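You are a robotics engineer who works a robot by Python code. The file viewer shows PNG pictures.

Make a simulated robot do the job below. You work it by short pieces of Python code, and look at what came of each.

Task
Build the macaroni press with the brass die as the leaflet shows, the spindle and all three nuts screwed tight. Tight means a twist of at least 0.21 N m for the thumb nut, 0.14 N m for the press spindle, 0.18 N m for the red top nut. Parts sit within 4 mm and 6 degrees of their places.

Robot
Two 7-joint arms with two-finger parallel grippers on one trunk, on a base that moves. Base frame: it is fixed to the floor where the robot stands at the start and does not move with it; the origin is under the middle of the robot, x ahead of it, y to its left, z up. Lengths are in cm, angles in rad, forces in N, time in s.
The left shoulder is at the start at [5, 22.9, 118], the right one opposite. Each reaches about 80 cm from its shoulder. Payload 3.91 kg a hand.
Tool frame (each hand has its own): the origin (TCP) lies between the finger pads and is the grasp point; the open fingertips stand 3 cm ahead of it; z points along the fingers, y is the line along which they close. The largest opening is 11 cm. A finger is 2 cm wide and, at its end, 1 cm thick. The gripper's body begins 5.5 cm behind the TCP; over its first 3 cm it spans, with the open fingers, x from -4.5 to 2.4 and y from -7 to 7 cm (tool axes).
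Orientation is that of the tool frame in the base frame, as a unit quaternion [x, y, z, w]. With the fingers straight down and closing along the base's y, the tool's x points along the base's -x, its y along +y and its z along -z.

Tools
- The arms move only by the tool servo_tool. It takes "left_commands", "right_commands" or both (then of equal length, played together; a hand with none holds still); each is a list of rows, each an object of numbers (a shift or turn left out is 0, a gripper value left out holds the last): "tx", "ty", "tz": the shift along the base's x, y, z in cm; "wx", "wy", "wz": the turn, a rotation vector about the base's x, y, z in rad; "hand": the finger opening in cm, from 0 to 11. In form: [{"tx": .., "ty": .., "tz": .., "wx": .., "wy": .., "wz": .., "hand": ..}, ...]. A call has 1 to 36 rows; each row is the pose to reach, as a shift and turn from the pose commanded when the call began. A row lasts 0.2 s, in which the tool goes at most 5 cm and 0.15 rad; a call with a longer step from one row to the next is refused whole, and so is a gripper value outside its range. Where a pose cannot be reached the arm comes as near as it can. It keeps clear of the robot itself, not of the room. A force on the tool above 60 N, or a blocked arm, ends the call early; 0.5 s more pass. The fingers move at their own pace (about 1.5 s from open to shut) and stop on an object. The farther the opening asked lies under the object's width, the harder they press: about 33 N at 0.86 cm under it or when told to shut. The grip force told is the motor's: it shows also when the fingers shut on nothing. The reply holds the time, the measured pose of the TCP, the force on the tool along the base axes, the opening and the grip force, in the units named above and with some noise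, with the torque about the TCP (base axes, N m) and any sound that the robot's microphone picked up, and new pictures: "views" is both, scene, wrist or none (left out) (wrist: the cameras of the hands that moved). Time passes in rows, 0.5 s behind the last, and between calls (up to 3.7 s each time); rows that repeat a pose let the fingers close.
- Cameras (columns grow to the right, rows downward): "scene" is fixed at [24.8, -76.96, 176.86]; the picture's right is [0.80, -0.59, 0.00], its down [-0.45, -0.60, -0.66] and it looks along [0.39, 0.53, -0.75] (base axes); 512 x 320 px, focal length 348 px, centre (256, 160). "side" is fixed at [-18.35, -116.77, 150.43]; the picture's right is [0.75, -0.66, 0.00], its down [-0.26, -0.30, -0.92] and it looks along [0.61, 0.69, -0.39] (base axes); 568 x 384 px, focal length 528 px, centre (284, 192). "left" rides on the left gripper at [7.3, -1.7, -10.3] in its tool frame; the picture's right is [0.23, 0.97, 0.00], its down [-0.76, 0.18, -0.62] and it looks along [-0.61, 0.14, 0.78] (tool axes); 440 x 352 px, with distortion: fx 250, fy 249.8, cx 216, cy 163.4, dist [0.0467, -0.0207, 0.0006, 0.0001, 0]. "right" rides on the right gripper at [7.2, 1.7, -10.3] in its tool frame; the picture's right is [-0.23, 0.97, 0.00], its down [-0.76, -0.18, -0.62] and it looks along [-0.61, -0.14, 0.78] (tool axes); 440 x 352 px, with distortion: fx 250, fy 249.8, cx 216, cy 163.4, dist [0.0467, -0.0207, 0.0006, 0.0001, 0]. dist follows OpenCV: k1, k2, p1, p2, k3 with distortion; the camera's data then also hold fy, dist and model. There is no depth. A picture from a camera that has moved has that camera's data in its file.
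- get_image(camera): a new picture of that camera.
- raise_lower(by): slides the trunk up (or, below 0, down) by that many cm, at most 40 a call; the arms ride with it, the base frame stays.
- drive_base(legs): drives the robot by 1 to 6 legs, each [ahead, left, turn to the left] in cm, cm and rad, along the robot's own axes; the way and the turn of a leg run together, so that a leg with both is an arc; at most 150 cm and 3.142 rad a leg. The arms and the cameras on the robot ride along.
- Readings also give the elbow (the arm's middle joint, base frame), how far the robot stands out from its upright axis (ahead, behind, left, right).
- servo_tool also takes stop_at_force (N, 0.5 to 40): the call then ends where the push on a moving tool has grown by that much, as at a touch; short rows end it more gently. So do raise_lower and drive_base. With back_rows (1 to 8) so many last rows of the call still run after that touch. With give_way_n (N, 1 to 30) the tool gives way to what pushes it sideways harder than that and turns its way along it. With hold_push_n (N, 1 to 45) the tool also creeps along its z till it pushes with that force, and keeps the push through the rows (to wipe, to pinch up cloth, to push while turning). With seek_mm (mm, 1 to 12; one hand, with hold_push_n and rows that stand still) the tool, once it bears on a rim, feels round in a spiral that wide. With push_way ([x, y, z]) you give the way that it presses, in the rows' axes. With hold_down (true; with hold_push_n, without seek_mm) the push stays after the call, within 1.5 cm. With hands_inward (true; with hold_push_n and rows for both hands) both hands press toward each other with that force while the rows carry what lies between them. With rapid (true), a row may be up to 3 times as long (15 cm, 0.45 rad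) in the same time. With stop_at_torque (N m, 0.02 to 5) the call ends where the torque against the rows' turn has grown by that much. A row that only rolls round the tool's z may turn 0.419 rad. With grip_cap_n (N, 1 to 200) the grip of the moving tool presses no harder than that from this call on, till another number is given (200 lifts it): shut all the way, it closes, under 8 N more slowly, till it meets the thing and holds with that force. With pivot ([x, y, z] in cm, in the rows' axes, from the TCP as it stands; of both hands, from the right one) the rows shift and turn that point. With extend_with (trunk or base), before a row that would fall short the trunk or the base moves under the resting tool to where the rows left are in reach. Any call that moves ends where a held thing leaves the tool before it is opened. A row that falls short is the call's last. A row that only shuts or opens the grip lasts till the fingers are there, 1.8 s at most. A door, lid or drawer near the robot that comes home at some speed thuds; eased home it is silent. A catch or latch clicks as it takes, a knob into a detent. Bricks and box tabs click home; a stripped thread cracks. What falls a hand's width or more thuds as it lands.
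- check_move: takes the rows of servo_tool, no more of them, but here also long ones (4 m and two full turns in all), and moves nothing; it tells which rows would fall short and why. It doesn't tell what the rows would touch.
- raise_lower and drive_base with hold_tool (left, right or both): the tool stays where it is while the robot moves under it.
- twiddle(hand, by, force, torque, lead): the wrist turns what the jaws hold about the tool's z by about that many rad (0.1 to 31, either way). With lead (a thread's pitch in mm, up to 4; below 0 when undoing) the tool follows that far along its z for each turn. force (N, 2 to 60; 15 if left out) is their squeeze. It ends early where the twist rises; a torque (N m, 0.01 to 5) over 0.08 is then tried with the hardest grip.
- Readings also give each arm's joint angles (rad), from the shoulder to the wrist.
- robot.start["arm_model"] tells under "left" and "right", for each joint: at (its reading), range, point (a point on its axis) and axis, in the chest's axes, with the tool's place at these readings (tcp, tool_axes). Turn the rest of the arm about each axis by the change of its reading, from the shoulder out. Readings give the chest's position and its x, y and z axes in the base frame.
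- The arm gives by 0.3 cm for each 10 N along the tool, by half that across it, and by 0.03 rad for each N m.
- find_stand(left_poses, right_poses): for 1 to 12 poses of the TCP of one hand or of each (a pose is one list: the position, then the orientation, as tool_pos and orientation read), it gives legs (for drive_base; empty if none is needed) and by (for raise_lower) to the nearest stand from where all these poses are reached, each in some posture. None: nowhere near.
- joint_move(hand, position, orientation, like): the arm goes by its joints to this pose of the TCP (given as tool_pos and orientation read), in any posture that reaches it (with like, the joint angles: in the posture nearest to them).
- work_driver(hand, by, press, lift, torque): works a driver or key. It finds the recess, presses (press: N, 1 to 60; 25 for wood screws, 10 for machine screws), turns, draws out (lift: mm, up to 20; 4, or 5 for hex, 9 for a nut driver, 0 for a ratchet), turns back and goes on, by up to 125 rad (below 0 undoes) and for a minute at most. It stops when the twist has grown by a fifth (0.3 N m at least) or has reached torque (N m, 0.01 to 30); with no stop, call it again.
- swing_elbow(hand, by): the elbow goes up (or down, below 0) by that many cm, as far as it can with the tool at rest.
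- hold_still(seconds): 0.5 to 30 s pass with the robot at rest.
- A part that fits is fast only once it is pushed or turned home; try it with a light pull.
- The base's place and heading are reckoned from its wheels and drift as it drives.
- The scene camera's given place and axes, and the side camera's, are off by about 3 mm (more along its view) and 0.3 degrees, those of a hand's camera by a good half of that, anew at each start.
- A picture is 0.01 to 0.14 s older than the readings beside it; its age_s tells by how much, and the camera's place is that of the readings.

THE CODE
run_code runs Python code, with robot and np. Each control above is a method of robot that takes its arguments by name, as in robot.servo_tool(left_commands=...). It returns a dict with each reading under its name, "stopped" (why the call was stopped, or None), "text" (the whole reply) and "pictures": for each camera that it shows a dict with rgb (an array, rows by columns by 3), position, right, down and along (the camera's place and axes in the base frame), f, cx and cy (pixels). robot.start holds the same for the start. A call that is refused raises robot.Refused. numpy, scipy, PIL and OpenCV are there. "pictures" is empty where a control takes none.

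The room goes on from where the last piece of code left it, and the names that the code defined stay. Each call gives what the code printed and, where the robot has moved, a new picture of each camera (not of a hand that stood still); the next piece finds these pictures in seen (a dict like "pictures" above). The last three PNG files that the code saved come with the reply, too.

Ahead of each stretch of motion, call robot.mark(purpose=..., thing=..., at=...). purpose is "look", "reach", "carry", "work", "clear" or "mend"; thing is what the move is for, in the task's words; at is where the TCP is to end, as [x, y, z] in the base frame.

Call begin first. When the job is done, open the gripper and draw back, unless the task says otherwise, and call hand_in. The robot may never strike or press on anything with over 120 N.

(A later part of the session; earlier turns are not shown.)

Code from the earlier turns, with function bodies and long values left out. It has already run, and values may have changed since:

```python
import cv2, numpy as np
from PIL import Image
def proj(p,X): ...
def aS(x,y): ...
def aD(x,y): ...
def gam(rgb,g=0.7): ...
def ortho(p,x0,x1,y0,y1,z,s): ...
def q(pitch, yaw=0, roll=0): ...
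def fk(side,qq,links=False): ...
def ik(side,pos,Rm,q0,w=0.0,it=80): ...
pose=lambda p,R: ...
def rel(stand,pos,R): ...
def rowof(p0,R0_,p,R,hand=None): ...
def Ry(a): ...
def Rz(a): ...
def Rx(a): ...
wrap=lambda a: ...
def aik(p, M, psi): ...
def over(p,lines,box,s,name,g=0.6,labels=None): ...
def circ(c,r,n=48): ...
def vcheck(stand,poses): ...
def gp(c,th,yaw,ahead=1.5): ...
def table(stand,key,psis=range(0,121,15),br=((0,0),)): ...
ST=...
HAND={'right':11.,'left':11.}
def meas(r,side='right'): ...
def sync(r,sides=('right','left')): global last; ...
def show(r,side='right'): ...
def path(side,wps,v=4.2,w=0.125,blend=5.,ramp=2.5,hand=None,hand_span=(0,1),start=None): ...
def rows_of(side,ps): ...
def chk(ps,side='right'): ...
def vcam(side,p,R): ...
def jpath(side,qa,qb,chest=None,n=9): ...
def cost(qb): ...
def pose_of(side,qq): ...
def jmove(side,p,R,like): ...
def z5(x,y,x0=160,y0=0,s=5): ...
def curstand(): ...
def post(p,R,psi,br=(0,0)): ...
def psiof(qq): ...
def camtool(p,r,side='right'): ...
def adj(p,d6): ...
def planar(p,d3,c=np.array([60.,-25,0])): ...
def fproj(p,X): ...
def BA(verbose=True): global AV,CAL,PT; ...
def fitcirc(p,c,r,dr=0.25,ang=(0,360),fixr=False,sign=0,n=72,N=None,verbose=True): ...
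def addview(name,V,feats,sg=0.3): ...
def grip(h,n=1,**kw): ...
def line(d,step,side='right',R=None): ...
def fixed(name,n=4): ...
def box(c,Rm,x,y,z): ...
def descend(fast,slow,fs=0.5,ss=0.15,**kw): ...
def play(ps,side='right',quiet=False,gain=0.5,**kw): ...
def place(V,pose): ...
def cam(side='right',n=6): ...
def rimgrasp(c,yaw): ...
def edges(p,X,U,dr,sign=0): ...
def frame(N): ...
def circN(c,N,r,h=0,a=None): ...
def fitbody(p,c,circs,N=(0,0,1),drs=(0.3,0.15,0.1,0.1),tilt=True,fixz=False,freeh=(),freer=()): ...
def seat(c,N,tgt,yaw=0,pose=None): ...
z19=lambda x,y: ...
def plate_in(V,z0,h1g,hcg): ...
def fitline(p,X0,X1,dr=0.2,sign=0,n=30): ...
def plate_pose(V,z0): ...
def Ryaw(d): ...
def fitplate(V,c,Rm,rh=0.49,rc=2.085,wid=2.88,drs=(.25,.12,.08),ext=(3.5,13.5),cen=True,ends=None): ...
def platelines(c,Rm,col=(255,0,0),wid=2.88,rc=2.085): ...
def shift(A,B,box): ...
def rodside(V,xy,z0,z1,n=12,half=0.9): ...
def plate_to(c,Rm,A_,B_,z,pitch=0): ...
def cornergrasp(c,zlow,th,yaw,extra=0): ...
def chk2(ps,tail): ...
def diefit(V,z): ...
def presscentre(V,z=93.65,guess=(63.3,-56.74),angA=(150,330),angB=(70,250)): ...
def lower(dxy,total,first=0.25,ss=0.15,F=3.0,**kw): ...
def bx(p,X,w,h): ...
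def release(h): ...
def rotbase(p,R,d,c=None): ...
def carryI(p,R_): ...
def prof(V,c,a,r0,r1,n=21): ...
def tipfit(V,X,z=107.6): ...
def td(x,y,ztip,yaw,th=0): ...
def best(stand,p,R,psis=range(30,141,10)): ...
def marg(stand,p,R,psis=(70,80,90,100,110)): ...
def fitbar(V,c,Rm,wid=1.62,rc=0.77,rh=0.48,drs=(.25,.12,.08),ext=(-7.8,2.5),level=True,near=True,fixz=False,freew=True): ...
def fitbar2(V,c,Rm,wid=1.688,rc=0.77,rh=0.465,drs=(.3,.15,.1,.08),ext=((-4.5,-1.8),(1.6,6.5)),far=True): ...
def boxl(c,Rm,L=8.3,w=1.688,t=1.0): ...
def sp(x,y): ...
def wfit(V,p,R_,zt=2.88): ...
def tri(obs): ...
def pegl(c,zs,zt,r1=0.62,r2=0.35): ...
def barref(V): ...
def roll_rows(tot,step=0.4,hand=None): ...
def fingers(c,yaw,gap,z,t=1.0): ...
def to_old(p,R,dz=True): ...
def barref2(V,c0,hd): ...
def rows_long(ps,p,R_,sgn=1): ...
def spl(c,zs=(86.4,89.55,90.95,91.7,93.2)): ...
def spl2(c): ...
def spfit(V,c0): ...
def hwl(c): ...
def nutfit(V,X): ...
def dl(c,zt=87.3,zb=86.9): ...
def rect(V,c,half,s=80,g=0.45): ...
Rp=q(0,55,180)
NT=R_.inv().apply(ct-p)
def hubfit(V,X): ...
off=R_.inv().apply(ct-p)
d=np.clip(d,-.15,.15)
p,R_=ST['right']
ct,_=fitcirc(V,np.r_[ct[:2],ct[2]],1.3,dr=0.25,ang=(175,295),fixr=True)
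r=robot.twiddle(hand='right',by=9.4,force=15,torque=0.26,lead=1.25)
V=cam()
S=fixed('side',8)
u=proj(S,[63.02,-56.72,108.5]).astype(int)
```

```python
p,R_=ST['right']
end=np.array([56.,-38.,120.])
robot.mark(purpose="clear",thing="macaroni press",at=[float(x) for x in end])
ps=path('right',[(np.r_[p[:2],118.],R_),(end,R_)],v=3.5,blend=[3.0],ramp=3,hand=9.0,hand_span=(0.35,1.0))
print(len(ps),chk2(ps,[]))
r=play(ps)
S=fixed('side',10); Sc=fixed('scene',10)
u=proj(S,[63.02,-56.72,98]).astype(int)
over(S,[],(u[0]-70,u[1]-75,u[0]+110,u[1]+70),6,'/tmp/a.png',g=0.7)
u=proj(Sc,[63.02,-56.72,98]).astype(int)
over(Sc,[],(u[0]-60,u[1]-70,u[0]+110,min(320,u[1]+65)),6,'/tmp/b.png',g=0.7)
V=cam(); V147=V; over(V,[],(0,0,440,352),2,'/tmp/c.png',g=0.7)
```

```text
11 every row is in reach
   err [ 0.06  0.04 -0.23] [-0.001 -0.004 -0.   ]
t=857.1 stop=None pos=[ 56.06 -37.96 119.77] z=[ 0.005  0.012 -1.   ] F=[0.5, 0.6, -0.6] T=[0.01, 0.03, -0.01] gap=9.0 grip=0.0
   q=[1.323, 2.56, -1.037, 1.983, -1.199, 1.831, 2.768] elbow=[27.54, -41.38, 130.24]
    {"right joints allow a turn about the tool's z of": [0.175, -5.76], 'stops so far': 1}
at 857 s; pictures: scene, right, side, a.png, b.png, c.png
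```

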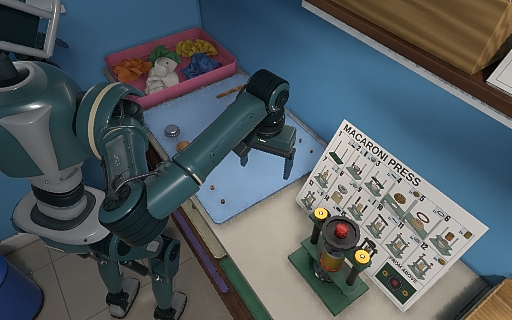

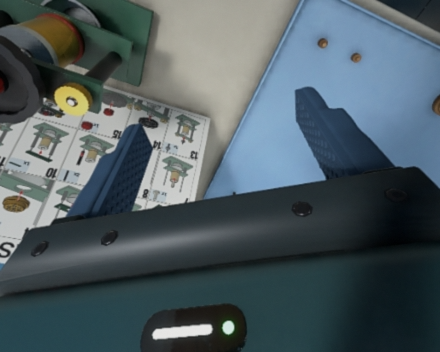

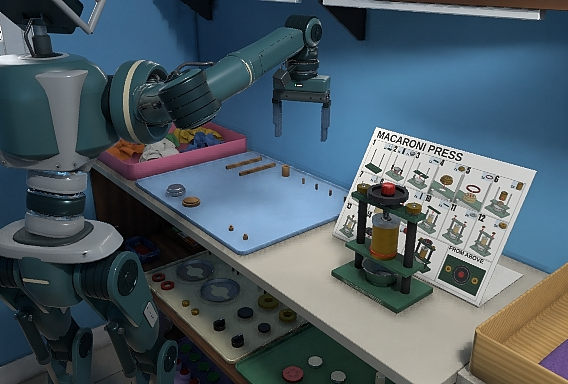

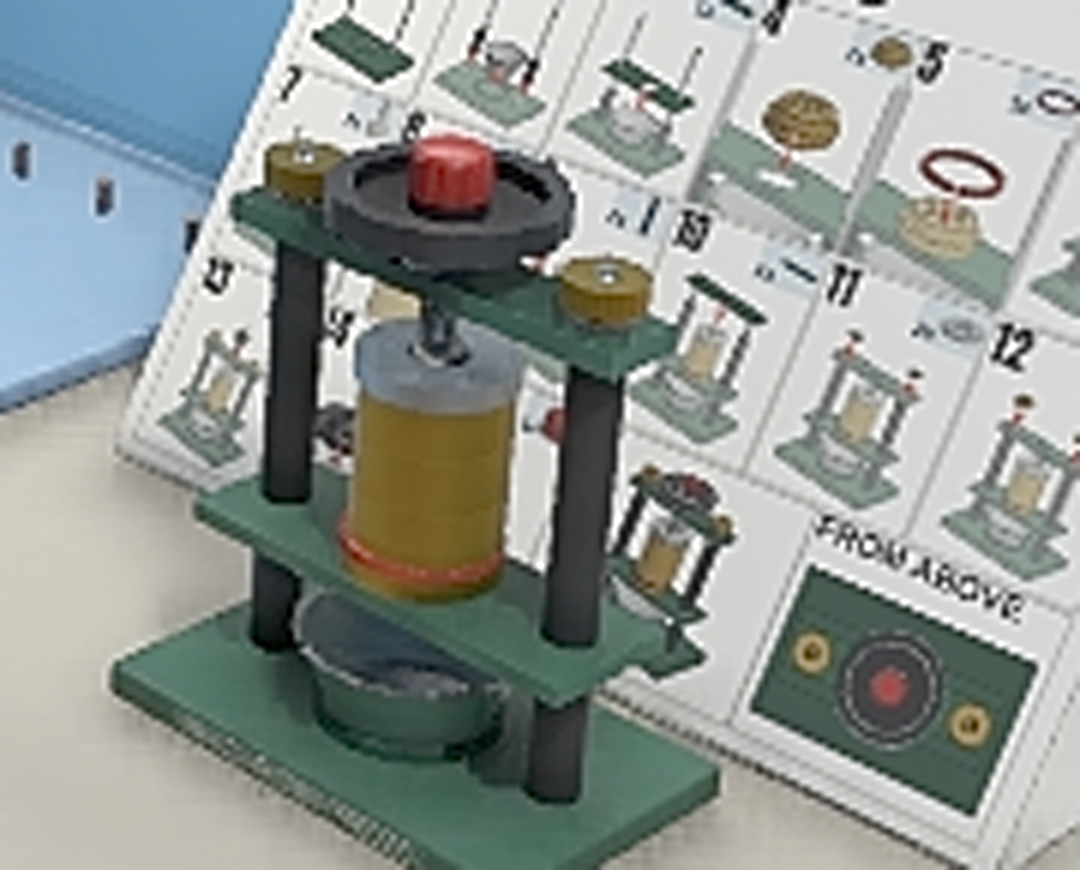

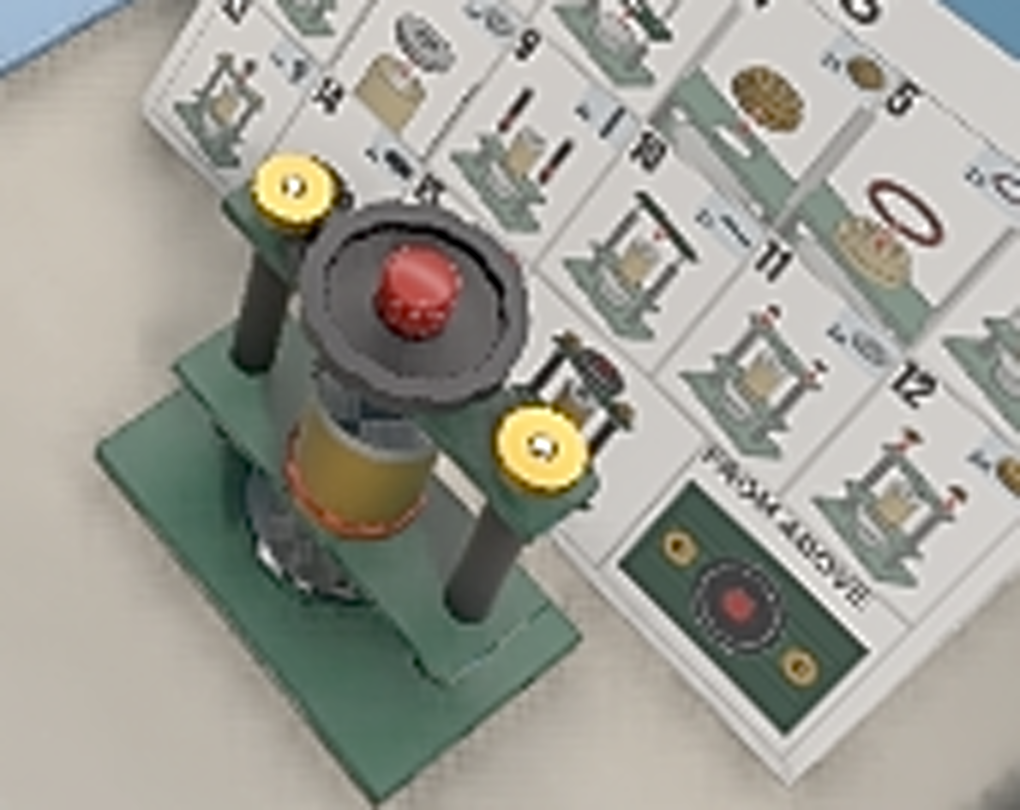

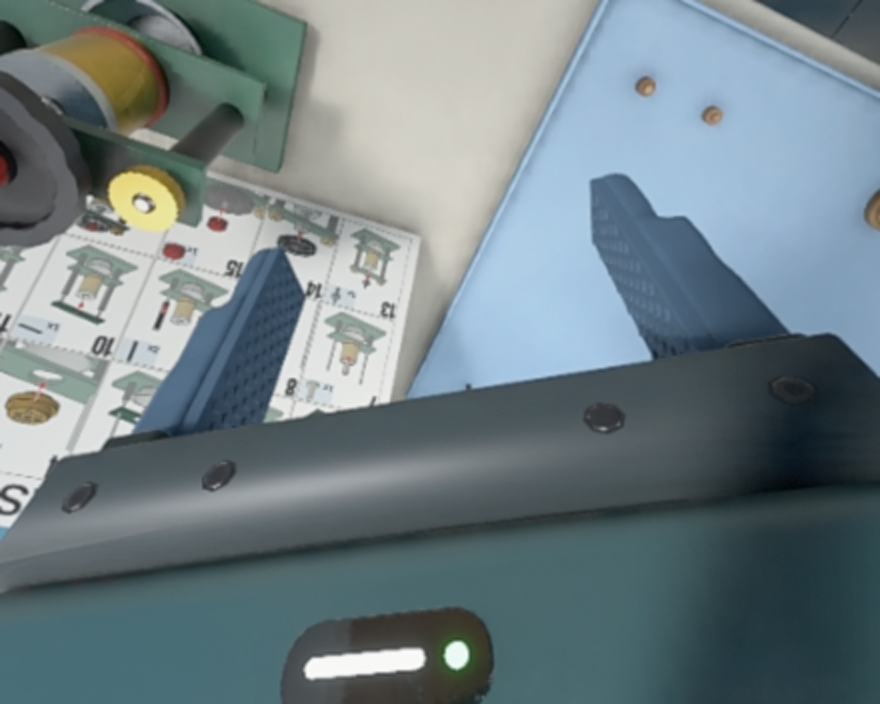

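```python
for nm,cur,fn in (('side',S,'/tmp/a.png'),('scene',Sc,'/tmp/b.png')):
    a=robot.start['pictures'][nm]['rgb']; b=cur['rgb']
    im=np.concatenate([gam(a,0.7),gam(np.asarray(b).astype(np.uint8),0.7)],0)
    Image.fromarray(cv2.resize(im,None,fx=1.7,fy=1.7,interpolation=cv2.INTER_CUBIC)).save(fn)
```

```text
at 857 s; pictures: a.png, b.png
```

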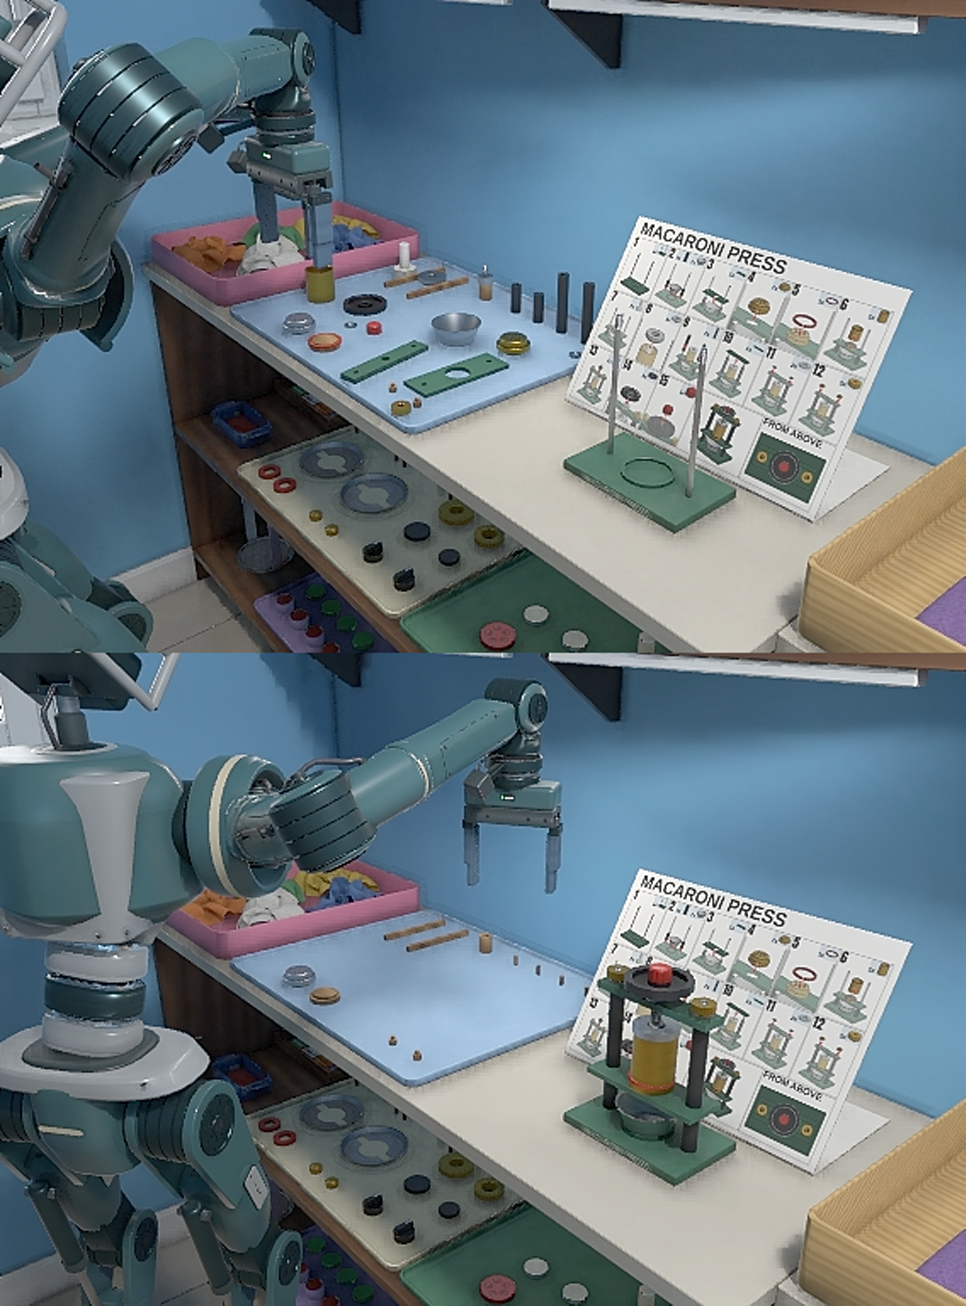

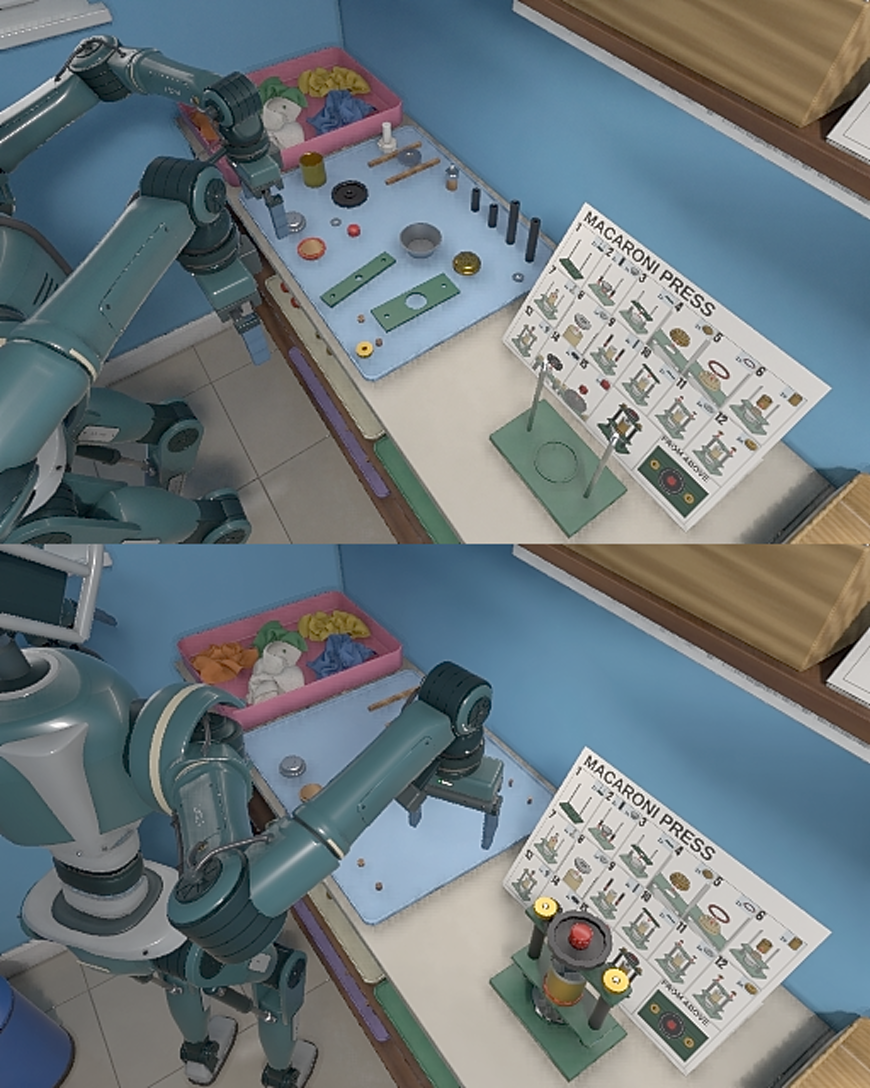

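Request:
hand_in()

```text
Handed in.
```

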